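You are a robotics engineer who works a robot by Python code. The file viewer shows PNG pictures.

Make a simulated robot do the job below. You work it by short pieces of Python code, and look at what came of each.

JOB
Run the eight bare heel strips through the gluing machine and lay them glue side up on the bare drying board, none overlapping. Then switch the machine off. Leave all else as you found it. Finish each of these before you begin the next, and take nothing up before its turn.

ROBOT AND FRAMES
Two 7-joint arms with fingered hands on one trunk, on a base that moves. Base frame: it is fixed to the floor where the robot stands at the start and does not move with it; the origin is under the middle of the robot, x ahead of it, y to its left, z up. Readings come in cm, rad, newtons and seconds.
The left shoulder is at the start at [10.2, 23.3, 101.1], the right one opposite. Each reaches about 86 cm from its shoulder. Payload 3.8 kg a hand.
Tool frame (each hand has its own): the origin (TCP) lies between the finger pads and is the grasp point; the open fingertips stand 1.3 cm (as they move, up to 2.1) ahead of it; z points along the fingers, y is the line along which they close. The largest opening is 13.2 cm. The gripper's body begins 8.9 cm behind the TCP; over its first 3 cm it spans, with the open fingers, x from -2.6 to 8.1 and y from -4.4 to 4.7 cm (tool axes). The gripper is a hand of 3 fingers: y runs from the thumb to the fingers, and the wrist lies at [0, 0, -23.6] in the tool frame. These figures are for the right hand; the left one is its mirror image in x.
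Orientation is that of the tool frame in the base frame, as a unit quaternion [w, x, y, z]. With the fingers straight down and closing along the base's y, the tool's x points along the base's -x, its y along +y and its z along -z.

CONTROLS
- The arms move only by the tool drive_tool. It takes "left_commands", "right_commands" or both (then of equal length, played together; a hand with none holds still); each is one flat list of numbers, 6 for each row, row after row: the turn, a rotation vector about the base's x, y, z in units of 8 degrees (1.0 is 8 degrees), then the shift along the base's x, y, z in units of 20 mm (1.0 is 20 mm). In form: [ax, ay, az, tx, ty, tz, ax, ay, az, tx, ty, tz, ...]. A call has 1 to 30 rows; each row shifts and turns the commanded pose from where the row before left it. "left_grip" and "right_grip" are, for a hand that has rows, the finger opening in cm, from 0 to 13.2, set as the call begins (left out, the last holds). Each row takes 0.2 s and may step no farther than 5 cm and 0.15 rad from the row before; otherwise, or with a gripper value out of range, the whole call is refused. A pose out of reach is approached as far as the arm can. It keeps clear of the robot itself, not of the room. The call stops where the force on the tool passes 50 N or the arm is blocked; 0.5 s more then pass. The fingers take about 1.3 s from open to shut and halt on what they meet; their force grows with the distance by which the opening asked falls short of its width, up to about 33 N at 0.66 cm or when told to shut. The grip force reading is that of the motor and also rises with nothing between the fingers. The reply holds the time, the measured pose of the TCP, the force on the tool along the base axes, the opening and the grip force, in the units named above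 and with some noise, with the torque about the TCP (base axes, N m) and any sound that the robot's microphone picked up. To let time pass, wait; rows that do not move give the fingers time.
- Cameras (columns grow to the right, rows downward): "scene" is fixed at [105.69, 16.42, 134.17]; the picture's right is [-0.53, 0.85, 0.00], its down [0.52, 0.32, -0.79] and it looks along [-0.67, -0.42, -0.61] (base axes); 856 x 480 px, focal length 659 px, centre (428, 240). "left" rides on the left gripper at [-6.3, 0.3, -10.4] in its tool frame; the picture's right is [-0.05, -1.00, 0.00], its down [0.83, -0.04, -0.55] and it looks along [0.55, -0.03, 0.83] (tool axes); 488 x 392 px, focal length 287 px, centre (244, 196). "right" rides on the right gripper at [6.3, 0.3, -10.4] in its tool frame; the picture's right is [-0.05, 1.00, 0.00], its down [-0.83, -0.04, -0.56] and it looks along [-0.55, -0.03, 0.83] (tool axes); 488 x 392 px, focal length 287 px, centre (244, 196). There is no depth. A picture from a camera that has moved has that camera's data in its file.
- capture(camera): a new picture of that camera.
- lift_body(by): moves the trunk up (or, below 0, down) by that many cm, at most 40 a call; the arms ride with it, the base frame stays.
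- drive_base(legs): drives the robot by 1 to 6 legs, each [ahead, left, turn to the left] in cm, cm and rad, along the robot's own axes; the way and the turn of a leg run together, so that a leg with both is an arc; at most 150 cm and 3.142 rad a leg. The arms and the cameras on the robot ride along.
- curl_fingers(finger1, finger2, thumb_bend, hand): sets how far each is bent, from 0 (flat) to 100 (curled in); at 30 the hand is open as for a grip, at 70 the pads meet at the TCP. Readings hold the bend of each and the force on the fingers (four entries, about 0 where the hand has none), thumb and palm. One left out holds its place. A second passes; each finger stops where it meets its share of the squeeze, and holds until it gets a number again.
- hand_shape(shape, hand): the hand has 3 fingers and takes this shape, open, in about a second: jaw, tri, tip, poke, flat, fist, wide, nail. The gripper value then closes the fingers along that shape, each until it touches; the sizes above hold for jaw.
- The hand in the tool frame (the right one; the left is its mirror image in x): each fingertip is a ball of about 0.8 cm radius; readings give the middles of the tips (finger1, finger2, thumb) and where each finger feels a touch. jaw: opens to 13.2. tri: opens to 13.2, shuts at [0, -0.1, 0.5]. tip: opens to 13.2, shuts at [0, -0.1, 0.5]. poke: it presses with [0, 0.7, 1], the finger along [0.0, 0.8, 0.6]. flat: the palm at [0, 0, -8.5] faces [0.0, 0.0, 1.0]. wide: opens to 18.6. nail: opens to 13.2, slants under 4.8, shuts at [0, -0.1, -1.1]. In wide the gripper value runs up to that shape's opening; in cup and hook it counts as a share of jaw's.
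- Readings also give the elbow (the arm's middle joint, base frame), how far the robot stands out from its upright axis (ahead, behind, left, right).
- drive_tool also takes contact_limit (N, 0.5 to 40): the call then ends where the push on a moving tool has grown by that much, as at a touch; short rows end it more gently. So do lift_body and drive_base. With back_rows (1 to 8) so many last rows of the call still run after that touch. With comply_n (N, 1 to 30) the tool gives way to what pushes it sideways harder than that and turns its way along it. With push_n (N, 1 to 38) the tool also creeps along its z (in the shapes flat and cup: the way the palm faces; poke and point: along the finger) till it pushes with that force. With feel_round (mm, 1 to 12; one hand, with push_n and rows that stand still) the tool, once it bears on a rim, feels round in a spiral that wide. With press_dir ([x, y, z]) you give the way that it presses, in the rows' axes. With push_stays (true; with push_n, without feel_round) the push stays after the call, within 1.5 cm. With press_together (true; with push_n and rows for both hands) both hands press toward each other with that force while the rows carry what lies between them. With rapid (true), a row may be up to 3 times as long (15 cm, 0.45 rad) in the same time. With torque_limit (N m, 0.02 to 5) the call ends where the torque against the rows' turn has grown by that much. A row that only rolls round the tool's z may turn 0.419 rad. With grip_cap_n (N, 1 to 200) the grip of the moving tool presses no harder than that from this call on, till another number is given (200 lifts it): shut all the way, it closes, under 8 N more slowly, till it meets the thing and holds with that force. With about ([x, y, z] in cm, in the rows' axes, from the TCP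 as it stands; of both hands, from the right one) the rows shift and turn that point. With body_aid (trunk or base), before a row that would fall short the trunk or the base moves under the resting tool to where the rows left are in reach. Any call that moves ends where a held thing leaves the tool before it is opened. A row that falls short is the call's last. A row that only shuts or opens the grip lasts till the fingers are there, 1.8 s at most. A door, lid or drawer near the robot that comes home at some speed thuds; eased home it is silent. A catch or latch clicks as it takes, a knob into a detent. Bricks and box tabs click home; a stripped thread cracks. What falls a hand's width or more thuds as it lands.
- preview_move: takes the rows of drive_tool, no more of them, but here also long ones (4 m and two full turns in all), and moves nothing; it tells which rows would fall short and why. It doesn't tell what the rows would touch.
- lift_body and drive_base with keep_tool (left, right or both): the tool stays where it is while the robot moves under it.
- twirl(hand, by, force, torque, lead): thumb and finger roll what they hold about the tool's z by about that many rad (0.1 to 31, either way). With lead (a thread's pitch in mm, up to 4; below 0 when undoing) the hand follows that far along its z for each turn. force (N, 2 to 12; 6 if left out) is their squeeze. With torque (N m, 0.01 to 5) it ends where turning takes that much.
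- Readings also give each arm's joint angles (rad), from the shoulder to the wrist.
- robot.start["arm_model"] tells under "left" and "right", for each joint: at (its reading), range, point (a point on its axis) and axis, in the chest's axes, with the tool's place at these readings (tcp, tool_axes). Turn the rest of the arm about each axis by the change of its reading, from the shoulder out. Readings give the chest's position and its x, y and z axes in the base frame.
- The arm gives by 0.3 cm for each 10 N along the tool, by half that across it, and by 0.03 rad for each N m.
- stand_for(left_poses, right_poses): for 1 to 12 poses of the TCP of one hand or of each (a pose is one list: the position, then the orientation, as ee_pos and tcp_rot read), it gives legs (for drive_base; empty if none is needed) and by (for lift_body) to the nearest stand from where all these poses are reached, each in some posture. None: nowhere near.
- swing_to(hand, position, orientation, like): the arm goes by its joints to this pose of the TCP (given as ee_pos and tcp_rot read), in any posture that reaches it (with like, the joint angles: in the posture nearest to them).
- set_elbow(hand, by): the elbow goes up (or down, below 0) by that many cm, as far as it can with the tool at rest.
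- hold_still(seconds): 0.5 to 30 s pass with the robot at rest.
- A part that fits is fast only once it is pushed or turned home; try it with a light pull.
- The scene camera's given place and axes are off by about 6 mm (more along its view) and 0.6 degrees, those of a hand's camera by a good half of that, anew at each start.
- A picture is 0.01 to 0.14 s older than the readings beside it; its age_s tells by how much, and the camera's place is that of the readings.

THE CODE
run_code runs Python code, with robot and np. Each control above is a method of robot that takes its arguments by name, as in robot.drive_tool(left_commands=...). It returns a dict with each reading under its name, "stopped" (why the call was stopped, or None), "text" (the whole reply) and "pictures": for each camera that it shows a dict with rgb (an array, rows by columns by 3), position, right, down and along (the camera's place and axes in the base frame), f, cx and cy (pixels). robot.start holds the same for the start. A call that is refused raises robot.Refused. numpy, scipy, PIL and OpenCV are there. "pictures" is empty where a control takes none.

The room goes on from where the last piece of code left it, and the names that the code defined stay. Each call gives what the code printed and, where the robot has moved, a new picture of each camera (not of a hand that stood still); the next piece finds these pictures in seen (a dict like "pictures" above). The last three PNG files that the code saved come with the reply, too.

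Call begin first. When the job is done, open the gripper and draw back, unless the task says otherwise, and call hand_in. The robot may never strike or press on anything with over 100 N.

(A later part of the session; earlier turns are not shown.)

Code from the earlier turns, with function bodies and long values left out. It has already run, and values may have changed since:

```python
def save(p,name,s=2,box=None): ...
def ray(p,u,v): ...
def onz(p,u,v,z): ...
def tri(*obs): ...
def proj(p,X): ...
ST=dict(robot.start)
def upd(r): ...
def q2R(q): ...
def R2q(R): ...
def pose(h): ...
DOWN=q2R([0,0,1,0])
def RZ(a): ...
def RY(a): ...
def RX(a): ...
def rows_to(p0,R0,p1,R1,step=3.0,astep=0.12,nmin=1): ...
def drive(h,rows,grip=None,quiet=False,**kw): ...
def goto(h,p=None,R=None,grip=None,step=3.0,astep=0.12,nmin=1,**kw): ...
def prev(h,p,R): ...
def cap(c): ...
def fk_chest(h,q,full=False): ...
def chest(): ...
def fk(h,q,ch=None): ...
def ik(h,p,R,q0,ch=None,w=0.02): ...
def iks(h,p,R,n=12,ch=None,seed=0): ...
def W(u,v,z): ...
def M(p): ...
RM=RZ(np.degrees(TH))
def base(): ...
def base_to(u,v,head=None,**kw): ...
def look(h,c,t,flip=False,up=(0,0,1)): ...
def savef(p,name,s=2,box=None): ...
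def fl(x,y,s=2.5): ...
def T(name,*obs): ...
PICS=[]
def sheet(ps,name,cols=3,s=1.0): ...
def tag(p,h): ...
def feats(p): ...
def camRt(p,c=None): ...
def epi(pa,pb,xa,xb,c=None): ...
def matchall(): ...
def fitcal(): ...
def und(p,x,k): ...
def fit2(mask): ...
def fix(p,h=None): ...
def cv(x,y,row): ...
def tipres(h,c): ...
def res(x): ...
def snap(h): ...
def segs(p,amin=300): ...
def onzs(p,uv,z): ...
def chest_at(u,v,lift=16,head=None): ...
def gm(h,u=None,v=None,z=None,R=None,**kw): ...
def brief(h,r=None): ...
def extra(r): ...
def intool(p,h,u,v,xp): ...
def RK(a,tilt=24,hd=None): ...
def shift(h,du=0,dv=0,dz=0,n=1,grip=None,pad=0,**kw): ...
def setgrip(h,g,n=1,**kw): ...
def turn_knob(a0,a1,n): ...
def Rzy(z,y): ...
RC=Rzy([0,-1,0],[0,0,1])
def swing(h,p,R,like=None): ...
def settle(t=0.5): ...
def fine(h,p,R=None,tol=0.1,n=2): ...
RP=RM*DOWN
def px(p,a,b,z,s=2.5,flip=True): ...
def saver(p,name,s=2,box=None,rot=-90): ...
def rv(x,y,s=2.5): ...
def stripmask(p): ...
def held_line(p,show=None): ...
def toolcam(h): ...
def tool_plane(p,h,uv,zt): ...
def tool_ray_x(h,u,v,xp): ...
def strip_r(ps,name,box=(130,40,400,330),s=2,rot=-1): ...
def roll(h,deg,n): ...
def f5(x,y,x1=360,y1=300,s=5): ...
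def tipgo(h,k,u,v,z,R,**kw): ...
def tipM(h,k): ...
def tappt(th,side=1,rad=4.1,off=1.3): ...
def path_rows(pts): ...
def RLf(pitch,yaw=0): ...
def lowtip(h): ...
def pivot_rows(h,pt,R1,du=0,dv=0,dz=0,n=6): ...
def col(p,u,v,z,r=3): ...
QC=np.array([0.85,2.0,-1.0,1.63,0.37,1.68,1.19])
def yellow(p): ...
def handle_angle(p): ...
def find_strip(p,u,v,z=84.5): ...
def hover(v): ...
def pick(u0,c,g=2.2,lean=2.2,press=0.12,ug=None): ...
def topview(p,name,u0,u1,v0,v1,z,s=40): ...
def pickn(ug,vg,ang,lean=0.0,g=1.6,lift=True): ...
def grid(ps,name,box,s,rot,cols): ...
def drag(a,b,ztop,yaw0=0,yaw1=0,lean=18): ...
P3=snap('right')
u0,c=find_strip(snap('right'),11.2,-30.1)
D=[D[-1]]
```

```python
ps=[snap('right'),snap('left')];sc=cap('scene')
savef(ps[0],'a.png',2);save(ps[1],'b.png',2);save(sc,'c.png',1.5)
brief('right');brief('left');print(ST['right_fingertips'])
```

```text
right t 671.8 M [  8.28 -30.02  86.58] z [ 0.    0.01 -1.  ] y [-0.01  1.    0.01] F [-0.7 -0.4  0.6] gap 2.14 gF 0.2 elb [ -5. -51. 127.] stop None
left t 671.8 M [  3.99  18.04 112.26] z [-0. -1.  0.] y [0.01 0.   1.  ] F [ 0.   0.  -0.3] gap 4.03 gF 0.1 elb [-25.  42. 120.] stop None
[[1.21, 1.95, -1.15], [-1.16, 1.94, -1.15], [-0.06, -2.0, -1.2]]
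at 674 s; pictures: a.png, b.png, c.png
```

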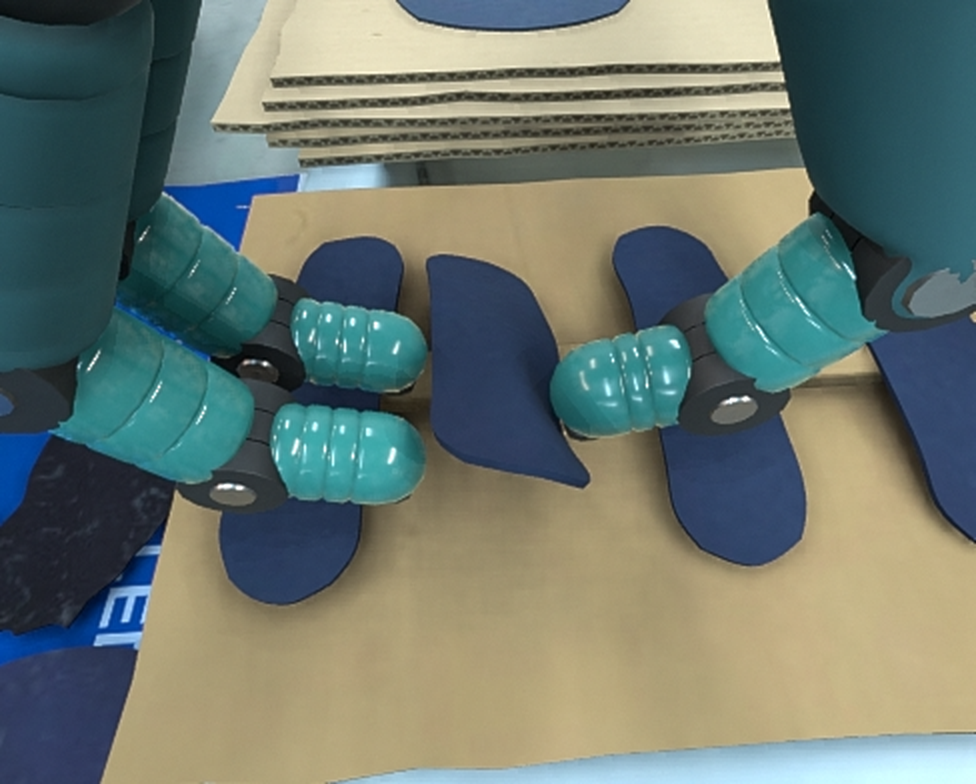

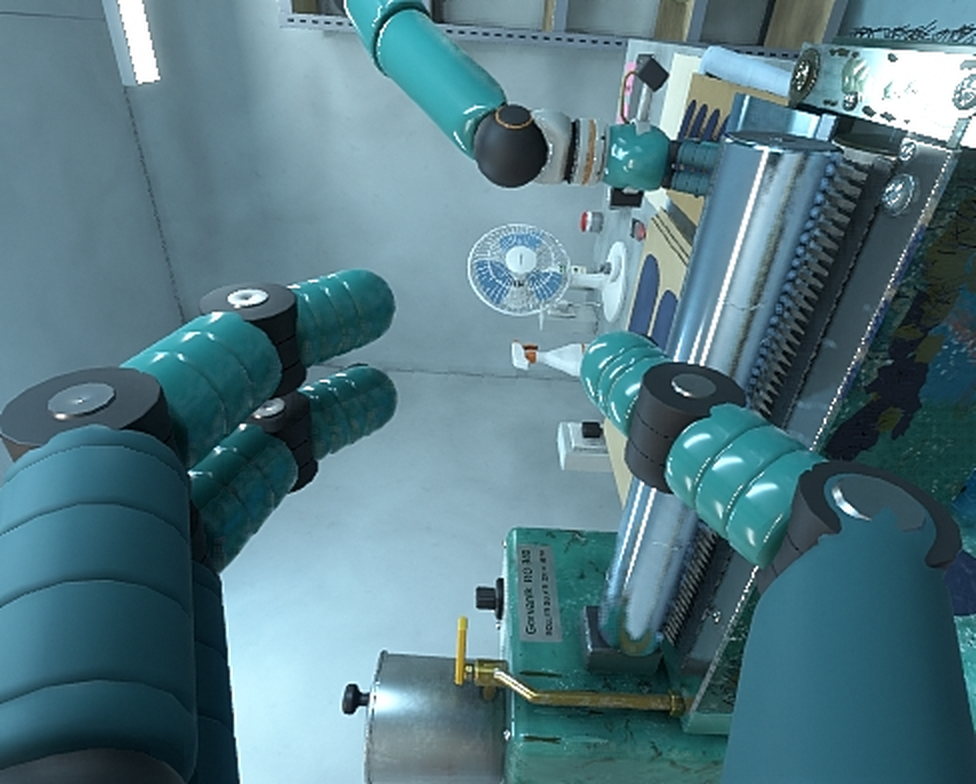

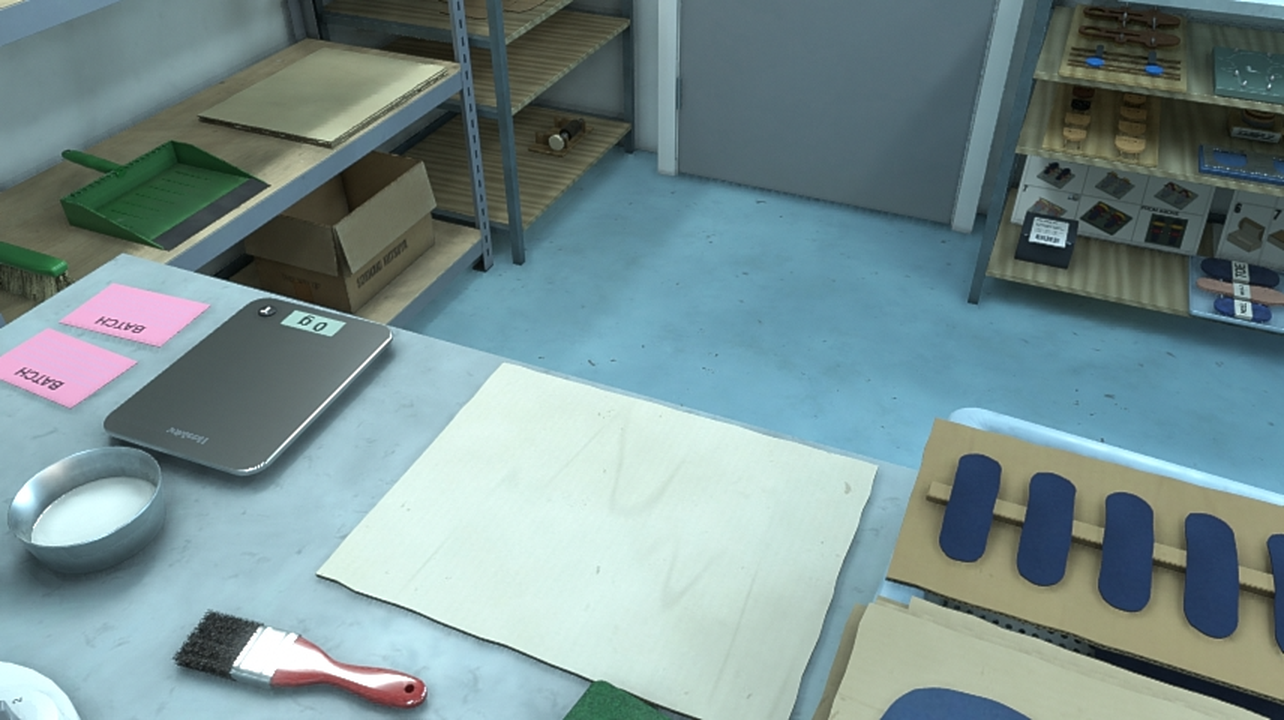

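```python
r=shift('right',du=-0.3,dz=-1.2,n=4);A=[snap('right')]
r=shift('right',du=0.2,dz=-1.0,n=6,contact_limit=2);A.append(snap('right'))
sheet([{'rgb':np.asarray(p['rgb'])[::-1,::-1]} for p in A],'a.png',cols=2,s=1.5)
```

```text
right t 677.3 M [  8.17 -30.2   85.39] z [ 0.    0.01 -1.  ] y [-0.01  1.    0.01] F [-0.6 -0.7  0.5] gap 2.14 gF 0.1 elb [ -5. -51. 127.] stop None
right t 679.0 M [  8.26 -30.13  84.5 ] z [ 0.    0.01 -1.  ] y [-0.01  1.    0.01] F [-0.3 -0.6  0. ] gap 2.14 gF 0.0 elb [ -5. -51. 126.] stop None
at 679 s; pictures: scene, right, a.png
```

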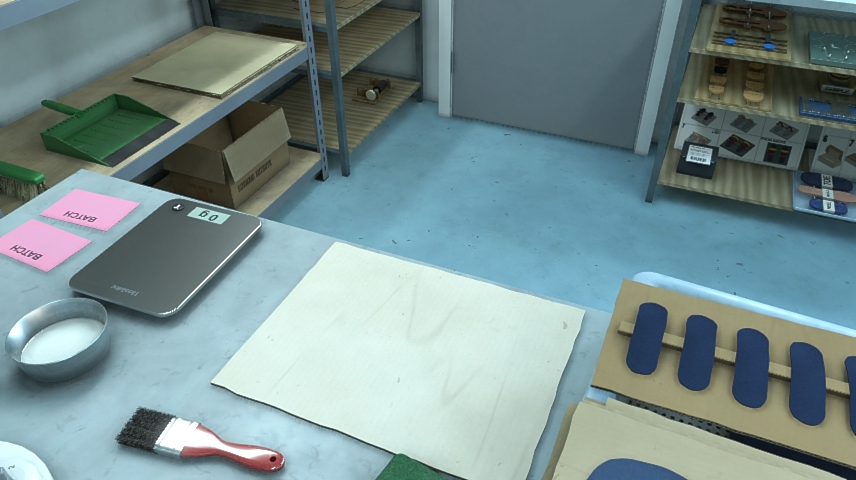

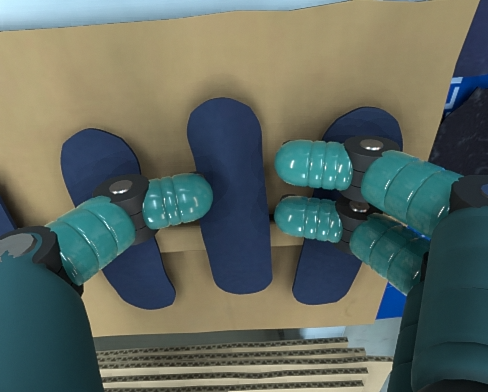

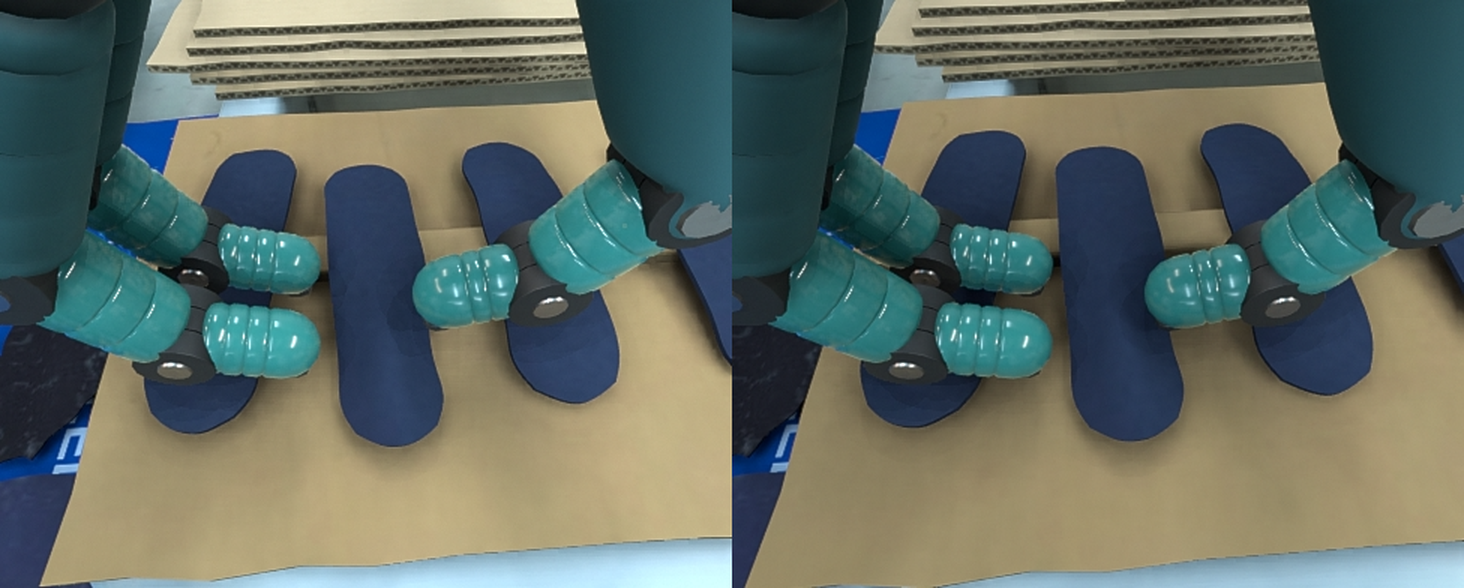

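```python
r=shift('right',dz=-0.7,n=7,contact_limit=1.8)
r=drive('right',[[0]*6]*3,grip=3.8)
r=shift('right',dz=2,n=4,quiet=True)
u0,c=hover(-30.2)
p=PICS[-1]
topview(p,'a.png',2,21,-44,-20,84.5)
for v in (-25,-35.7,-41.5):
    try: find_strip(p,11.2,v)
    except Exception as e: print('x',e)
```

```text
right t 682.9 M [  8.2  -30.14  83.81] z [ 0.    0.01 -1.  ] y [-0.01  1.    0.01] F [-0.5 -1.1 -0.3] gap 2.14 gF 0.0 elb [ -4. -51. 126.] stop None
right t 684.3 M [  8.2  -30.13  83.81] z [ 0.    0.01 -1.  ] y [-0.01  1.    0.01] F [ 0.   0.1 -0.7] gap 3.65 gF 0.0 elb [ -4. -51. 126.] stop None
strip u 5.01 15.37 v@8.3 -31.31 ang 2.5 w 2.58 2.87
x 
x 
strip u 5.84 12.58 v@8.3 -41.37 ang -0.6 w 2.89 3.06
at 687 s; pictures: scene, right, a.png
```

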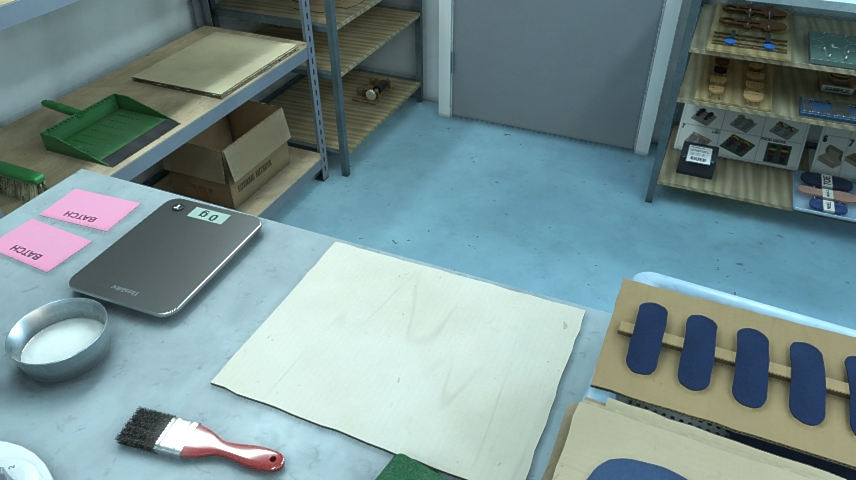

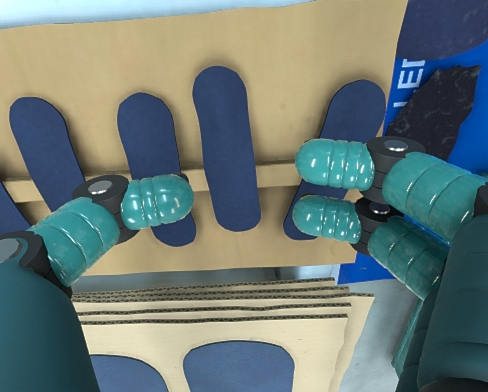

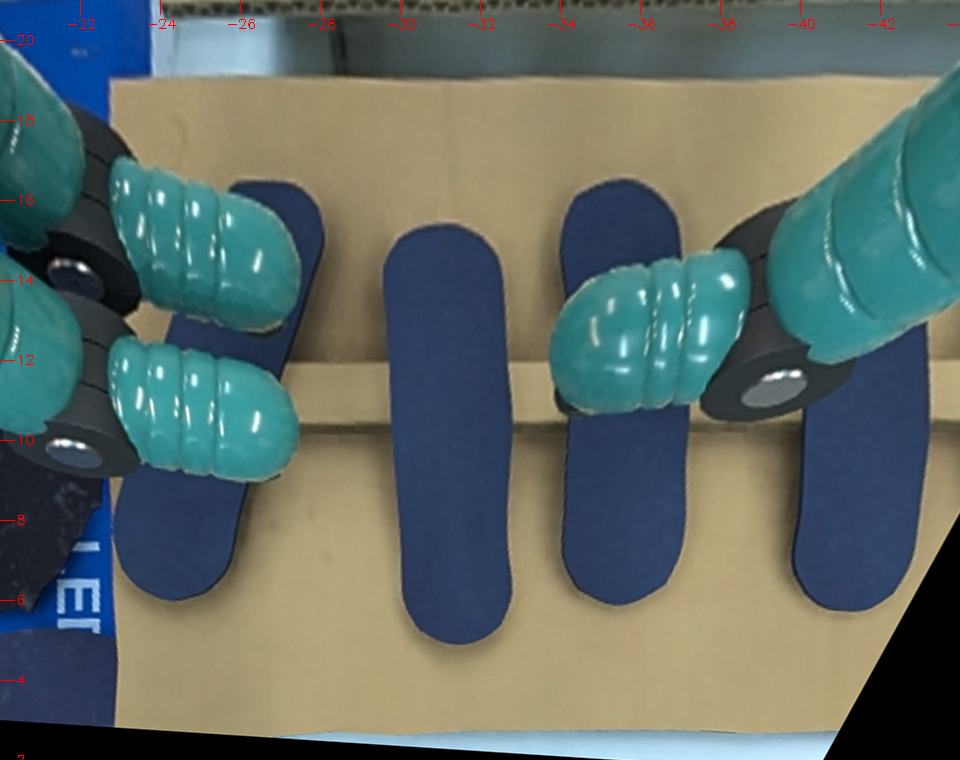

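```python
r=upd(robot.hand_shape(shape='jaw',hand='right'))
r=drive('right',[[0]*6]*3,grip=4.0,quiet=True)
D=drag((10.9,-31.2),(11.5,-30.15),84.8)
goto('right',W(8.3,-30.2,89.5),RP,quiet=True)
r=upd(robot.hand_shape(shape='nail',hand='right'))
u0,c=hover(-30.2)
p=PICS[-1]
topview(p,'a.png',2,21,-44,-20,84.5)
```

```text
>> stopped in row 9 (right hand): the force on the tool changed by as much as was asked; the commanded pose now lies on the row's line, as far along as the tool got
right t 697.4 M [ 10.85 -28.34  87.  ] z [-0.    0.31 -0.95] y [-0.    0.95  0.31] F [-0.3 -0.9  0.7] gap 4.03 gF 0.1 elb [ -7. -55. 124.] stop stopped in row 9 (right hand): the force on the tool changed by as much as was asked; the commanded pose now lies on the row's line, as far along as the tool got
pressed at [ 10.88 -30.96  85.78] [0.1, 0.0, 0.0, 0.1, 0.1, 0.0]
right t 698.6 M [ 11.38 -27.34  87.07] z [-0.    0.3  -0.95] y [0.   0.95 0.3 ] F [0.3 0.5 0.5] gap 4.03 gF 0.1 elb [ -6. -54. 124.] stop None
strip u 5.69 16.12 v@8.3 -30.37 ang 4.4 w 2.61 2.9
at 704 s; pictures: scene, right, a.png
```

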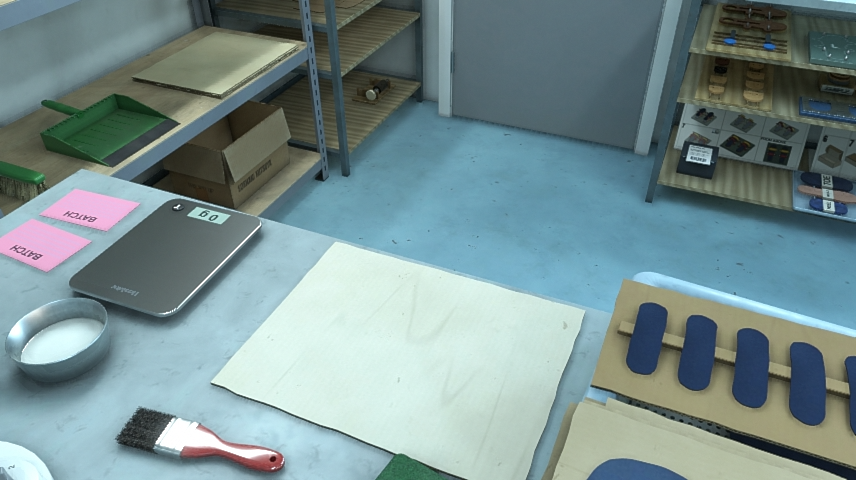

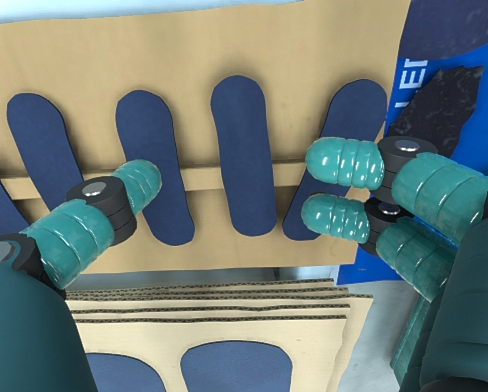

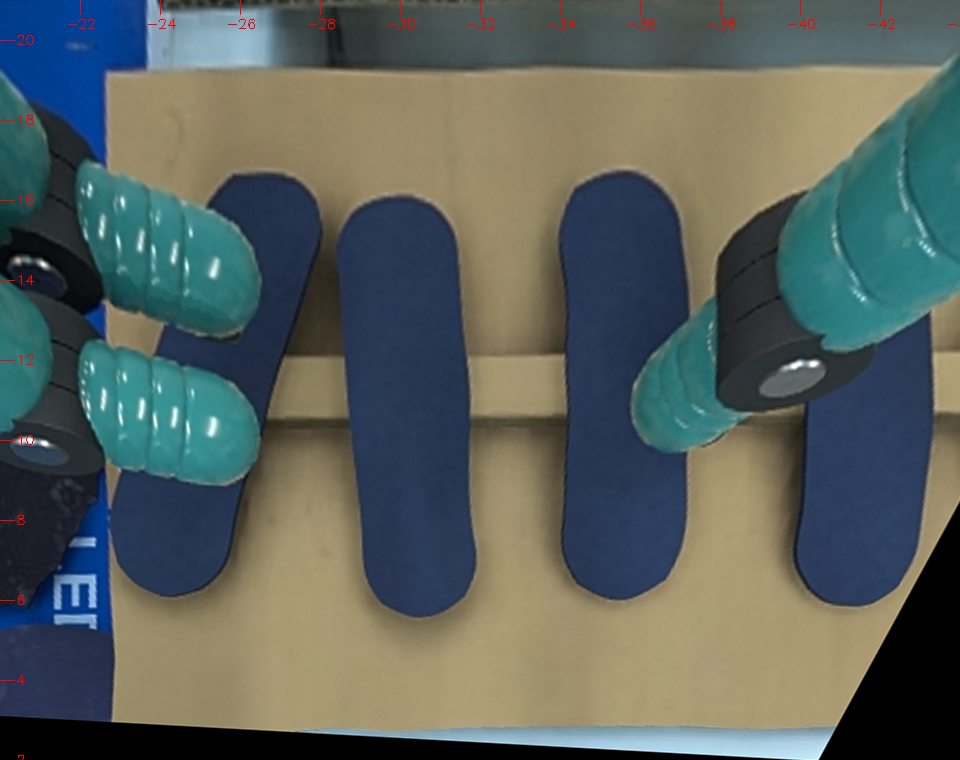

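```python
def pickn(ug,vg,ang,lean=0.0,g=2.5,lift=True,dvc=0.0):
    Rg=RM*RZ(ang)*RX(lean)*DOWN
    goto('right',W(ug,vg,85.8),Rg,grip=3.8,quiet=True)
    fine('right',W(ug,vg,85.8),Rg)
    r=shift('right',dz=-1.4,n=3,quiet=True)
    r=shift('right',dz=-1.0,n=10,contact_limit=1.8,quiet=True)
    settle();brief('right');print(ST['right_finger forces'],[tipM('right',k) for k in range(3)])
    D=[snap('right')]
    r=shift('right',dv=dvc,n=2,pad=2,grip=g,grip_cap_n=4);D.append(snap('right'))
    print(ST['right_finger forces'],[tipM('right',k) for k in range(3)])
    if lift:
        r=shift('right',dz=3,n=6);settle()
        D.append(snap('right'))
    return D
def show(D,name='a.png',cols=2,s=1.3): sheet([{'rgb':np.asarray(p['rgb'])[::-1,::-1]} for p in D],name,cols=cols,s=s)
settle();print(ST['right_finger_gap'])
D=pickn(8.3,-30.3,4.4,g=2.45)
show(D)
```

```text
3.76
right t 709.9 M [  8.41 -30.29  85.75] z [-0. -0. -1.] y [-0.08  1.   -0.  ] F [ 0.3 -0.  -0.4] gap 3.74 gF 0.1 elb [ -5. -51. 127.] stop None
   >> stopped in row 10 (right hand): the force on the tool changed by as much as was asked; the commanded pose now lies on the row's line, as far along as the tool got
right t 713.6 M [  8.56 -30.23  83.59] z [-0. -0. -1.] y [-0.08  1.   -0.  ] F [-0.6  0.1  0. ] gap 3.77 gF 0.1 elb [ -4. -50. 125.] stop stopped in row 10 (right hand): the force on the tool changed by as much as was asked; the commanded pose now lies on the row's line, as far along as the tool got
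right t 714.2 M [  8.56 -30.23  83.61] z [-0. -0. -1.] y [-0.08  1.   -0.  ] F [-0.3 -0.3  0.8] gap 3.76 gF 0.0 elb [ -4. -50. 125.] stop None
[1.0, 0.1, 0.1, 0.0, 0.1, 0.0] [array([  7.07, -27.64,  84.62]), array([  9.49, -27.53,  84.61]), array([  8.72, -33.02,  84.84])]
right t 715.9 M [  8.56 -30.23  83.58] z [-0. -0. -1.] y [-0.08  1.   -0.  ] F [-0.1 -0.2  0.2] gap 2.23 gF 1.2 elb [ -4. -50. 126.] stop None
[0.0, 0.0, 0.1, 0.1, 0.1, 0.0] [array([  7.18, -28.67,  84.73]), array([  9.63, -28.38,  84.76]), array([  8.67, -32.26,  84.93])]
right t 717.8 M [  8.43 -30.36  86.71] z [-0. -0. -1.] y [-0.08  1.   -0.  ] F [-0.1 -0.3 -0.6] gap 1.73 gF 1.1 elb [ -5. -51. 127.] stop None
at 719 s; pictures: scene, right, a.png
```

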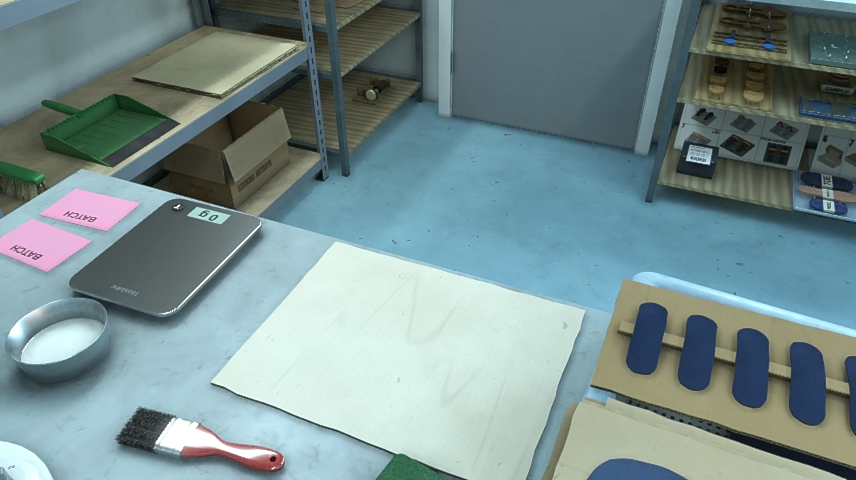

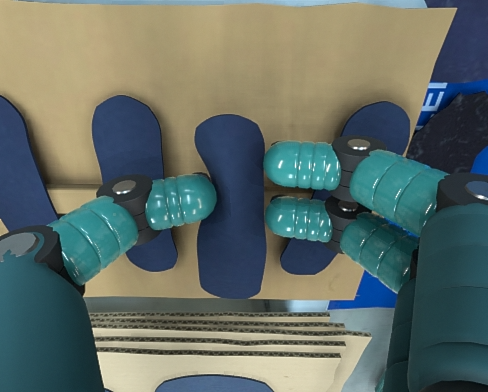

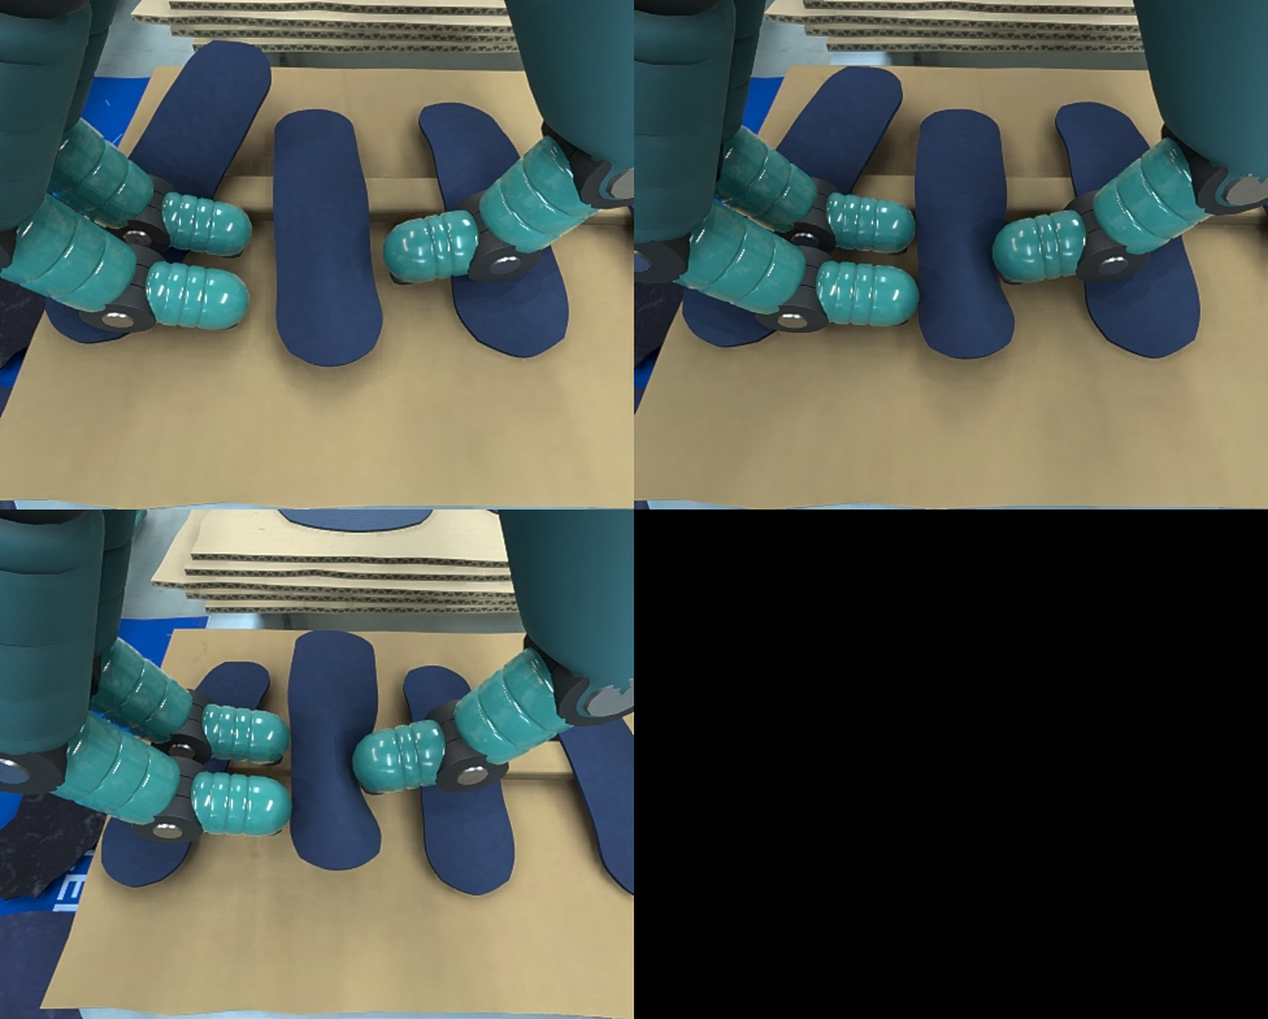

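```python
gm('right',z=103,quiet=True)
RF=RM*RX(-7)*RZ(90)*DOWN
gm('right',8.5,-16,104,RF)
settle()
pr=snap('right');pl=snap('left')
held_line(pr)
savef(pr,'a.png',2);saver(pl,'b.png',2)
brief('right')
```

```text
right t 725.2 M [  8.57 -15.99 104.14] z [-0.01 -0.12 -0.99] y [-1.   -0.01  0.01] F [0.3 0.3 0. ] gap 1.75 gF 1.0 elb [ -4. -40. 132.] stop None
held: ext -9.67 3.95 centre [-0.33 -0.24 -0.23 -0.66 -0.64 -0.67 -0.69 -0.77] w [2.71 2.05 2.11 2.92 3.44 3.57 3.59 3.84] angle 1.5 y0 -0.55
right t 725.8 M [  8.56 -16.03 104.12] z [-0.01 -0.12 -0.99] y [-1.   -0.    0.01] F [-0.2 -0.3 -0.2] gap 1.75 gF 0.3 elb [ -4. -40. 132.] stop None
at 726 s; pictures: scene, right, a.png, b.png
```

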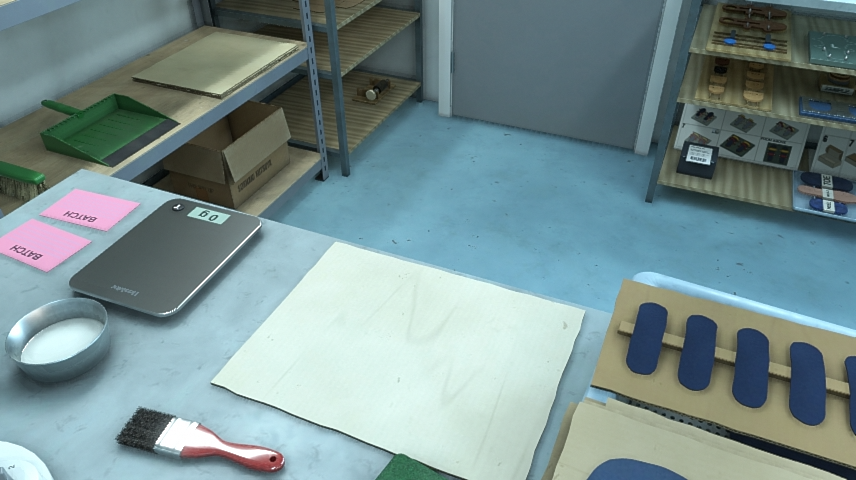

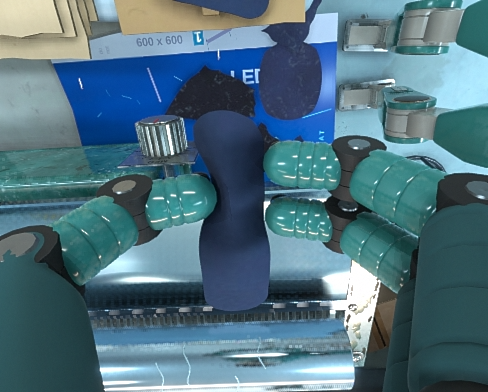

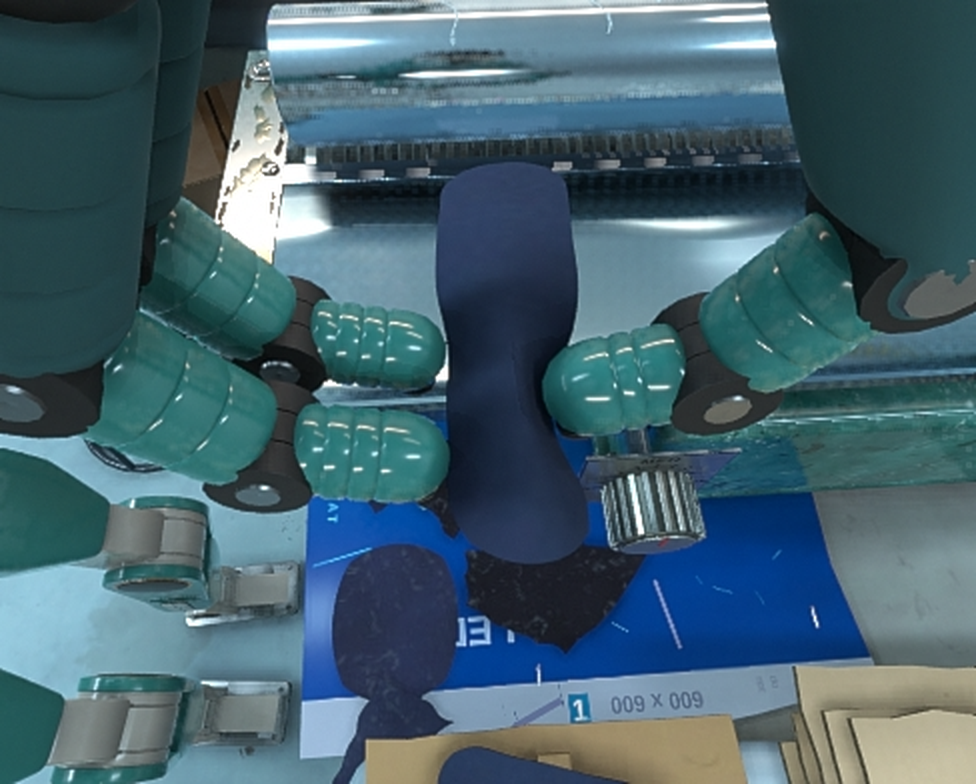

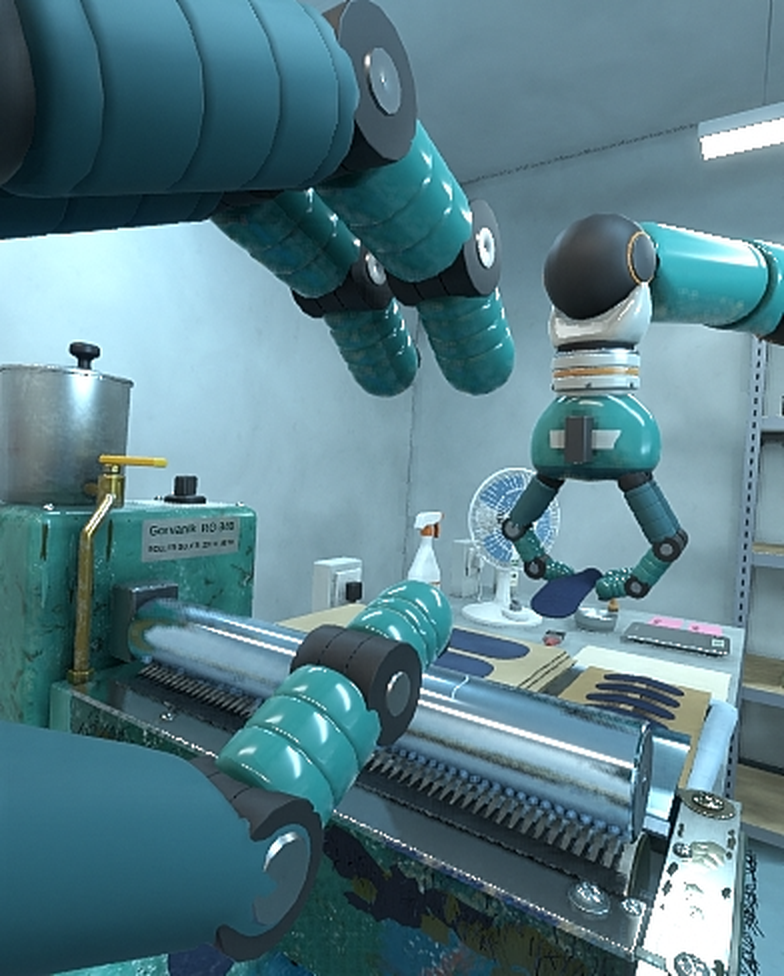

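```python
saver(pl,'a.png',8,box=(270,70,330,140))
X=tri([(pr,(235.5,310.5)),(pl,(307.5,119.5))]) if False else None
```

```text
at 726 s; pictures: a.png
```

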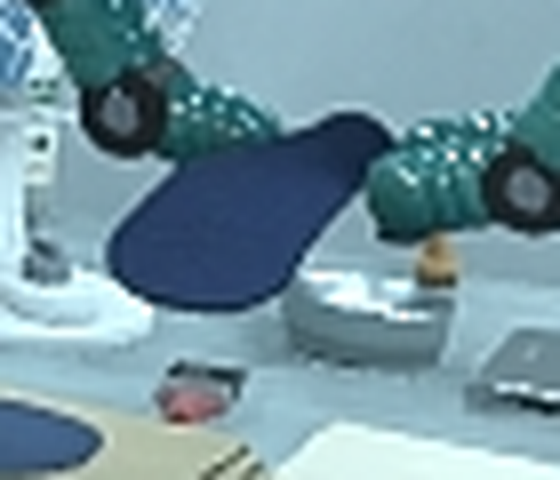

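```python
X=T('lead',(pr,235.5,310.5),(pl,308.1,120))
P,R=pose('right');print(R.inv().apply(X-P),ST['right_fingertips'])
X=T('tail',(pr,226,110),(pl,285,93))
print(R.inv().apply(X-P))
print(ST['left_joint angles'],QC)
```

```text
lead [  9.4   -8.04 103.7 ] [0.12, 0.12]
[-7.98 -0.87 -0.58] [[1.18, 1.6, -1.03], [-1.26, 1.52, -1.11], [-0.03, -1.8, -1.23]]
tail [  8.82 -18.93 105.58] [0.19, 0.19]
[ 3.06 -0.24 -1.09]
[0.84, 1.66, -0.86, 1.538, 0.164, 1.461, 1.309] [ 0.85  2.   -1.    1.63  0.37  1.68  1.19]
at 726 s; pictures: none, as the robot has not moved
```

```python
def post_left(u=8.5):
    gm('left',u,14.5,106,RC,grip=4.0,quiet=True,grip_cap_n=200)
    gm('left',u,13.0,99.0,RC,quiet=True)
    gm('left',u,10.85,98.65,RC,quiet=True,step=1.0)
    fine('left',W(u,10.85,98.65),RC)
post_left()
RF=RM*RX(-7)*RZ(91.5)*DOWN
gm('right',7.9,-11.5,100.5,RF,quiet=True)
gm('right',7.9,-10.5,98.2,RF,quiet=True,step=1.0)
settle();brief('right')
pr=snap('right');pl=snap('left')
savef(pr,'a.png',2);saver(pl,'b.png',2)
```

```text
left t 734.1 M [ 8.56 10.93 98.53] z [ 0.01 -1.   -0.  ] y [-0. -0.  1.] F [0.1 0.7 0.9] gap 4.03 gF 0.1 elb [-19.  39. 109.] stop None
right t 736.6 M [  7.86 -10.55  98.27] z [ 0.   -0.12 -0.99] y [-1.   -0.03 -0.  ] F [ 1.  -0.7  0.9] gap 1.75 gF 1.1 elb [ -2. -35. 129.] stop None
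at 737 s; pictures: scene, right, left, a.png, b.png
```

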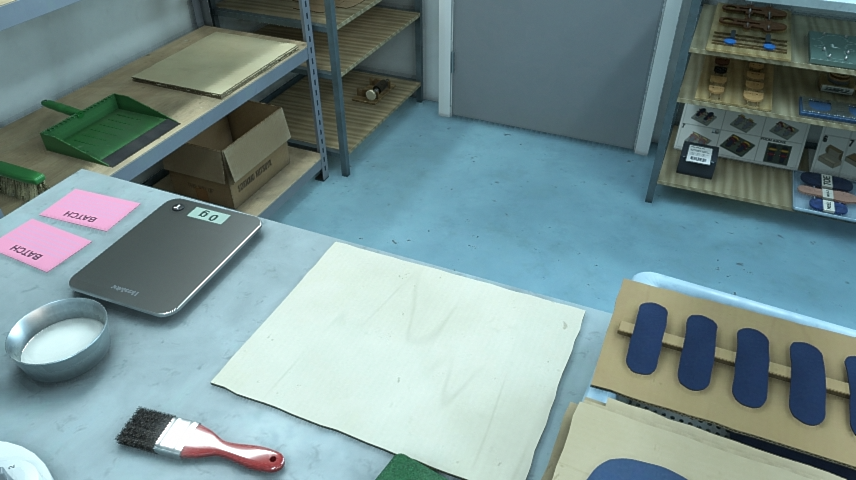

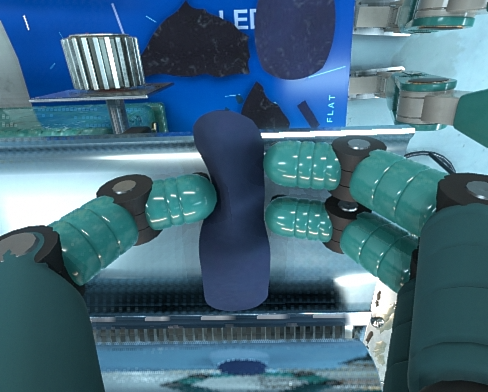

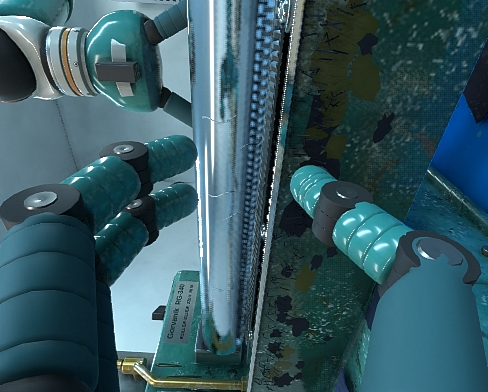

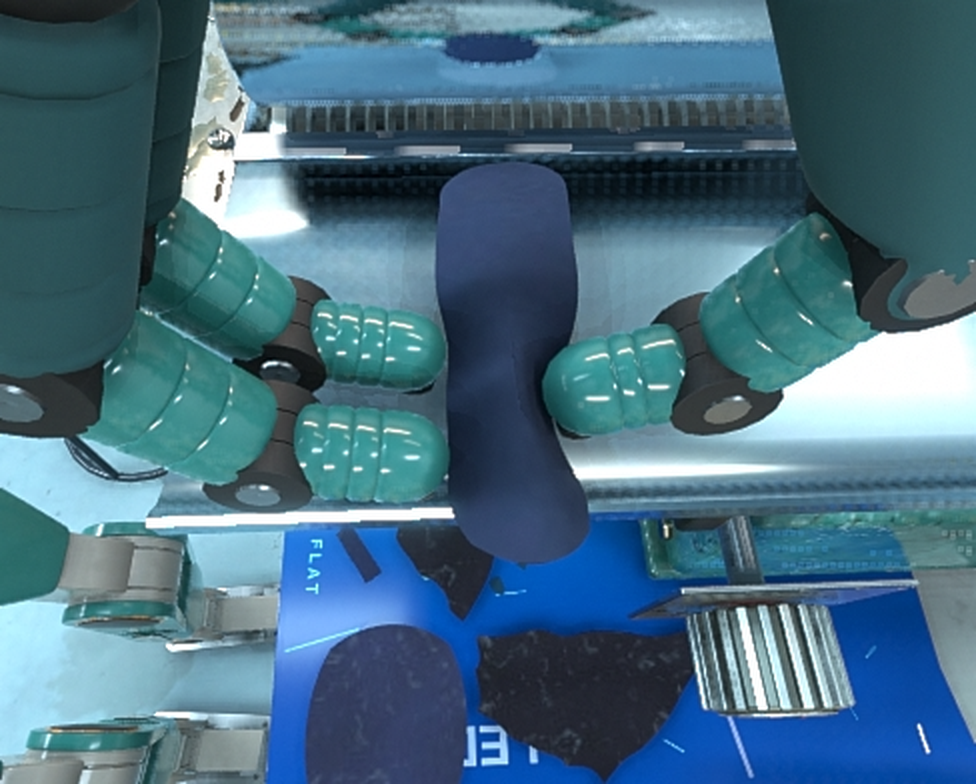

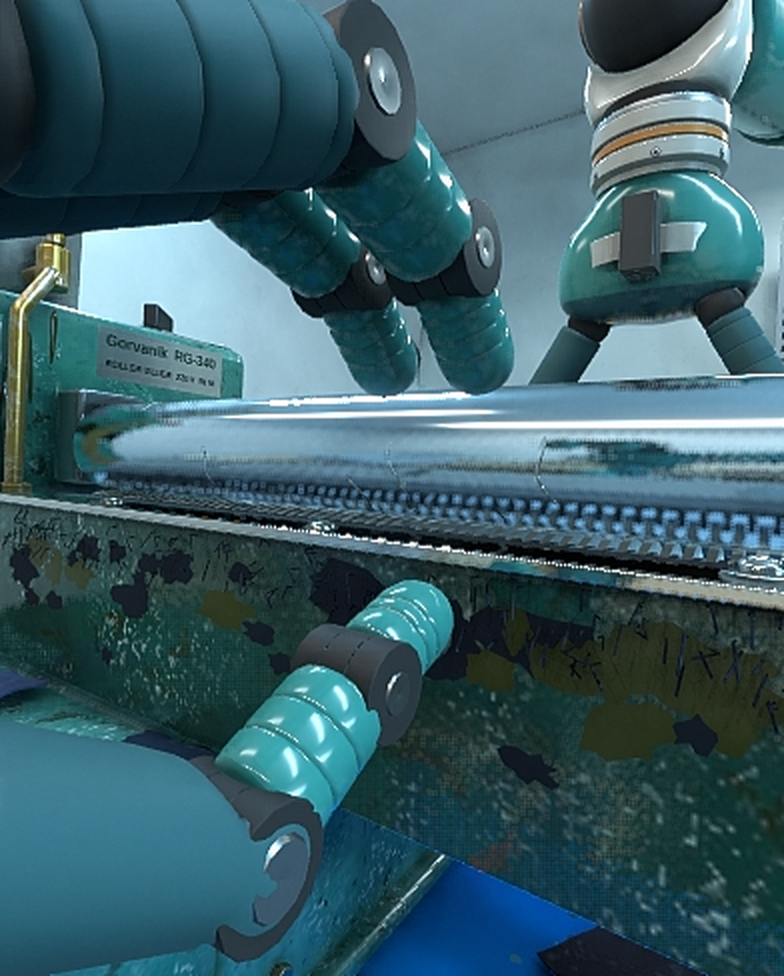

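```python
r=shift('right',dz=-0.95,n=5,contact_limit=2.5)
p0=snap('right')
F=[p0]
r=shift('right',dv=4.3,n=5)
F.append(snap('right'))
G=[snap('left')]
settle(1.0)
F.append(snap('right'));G.append(snap('left'))
settle(0.5)
F.append(snap('right'));G.append(snap('left'))
show(F);strip_r(G,'b.png',box=(130,40,400,330),s=1.6)
```

```text
right t 740.3 M [  7.94 -10.55  97.37] z [ 0.   -0.12 -0.99] y [-1.   -0.03 -0.  ] F [-0.4  0.5  0.3] gap 1.75 gF 0.6 elb [ -2. -35. 128.] stop None
right t 741.9 M [ 7.99 -6.17 97.33] z [ 0.   -0.12 -0.99] y [-1.   -0.03 -0.  ] F [-0.7 -0.5 -0.3] gap 1.75 gF 0.6 elb [ -2. -31. 127.] stop None
at 744 s; pictures: scene, right, a.png, b.png
```

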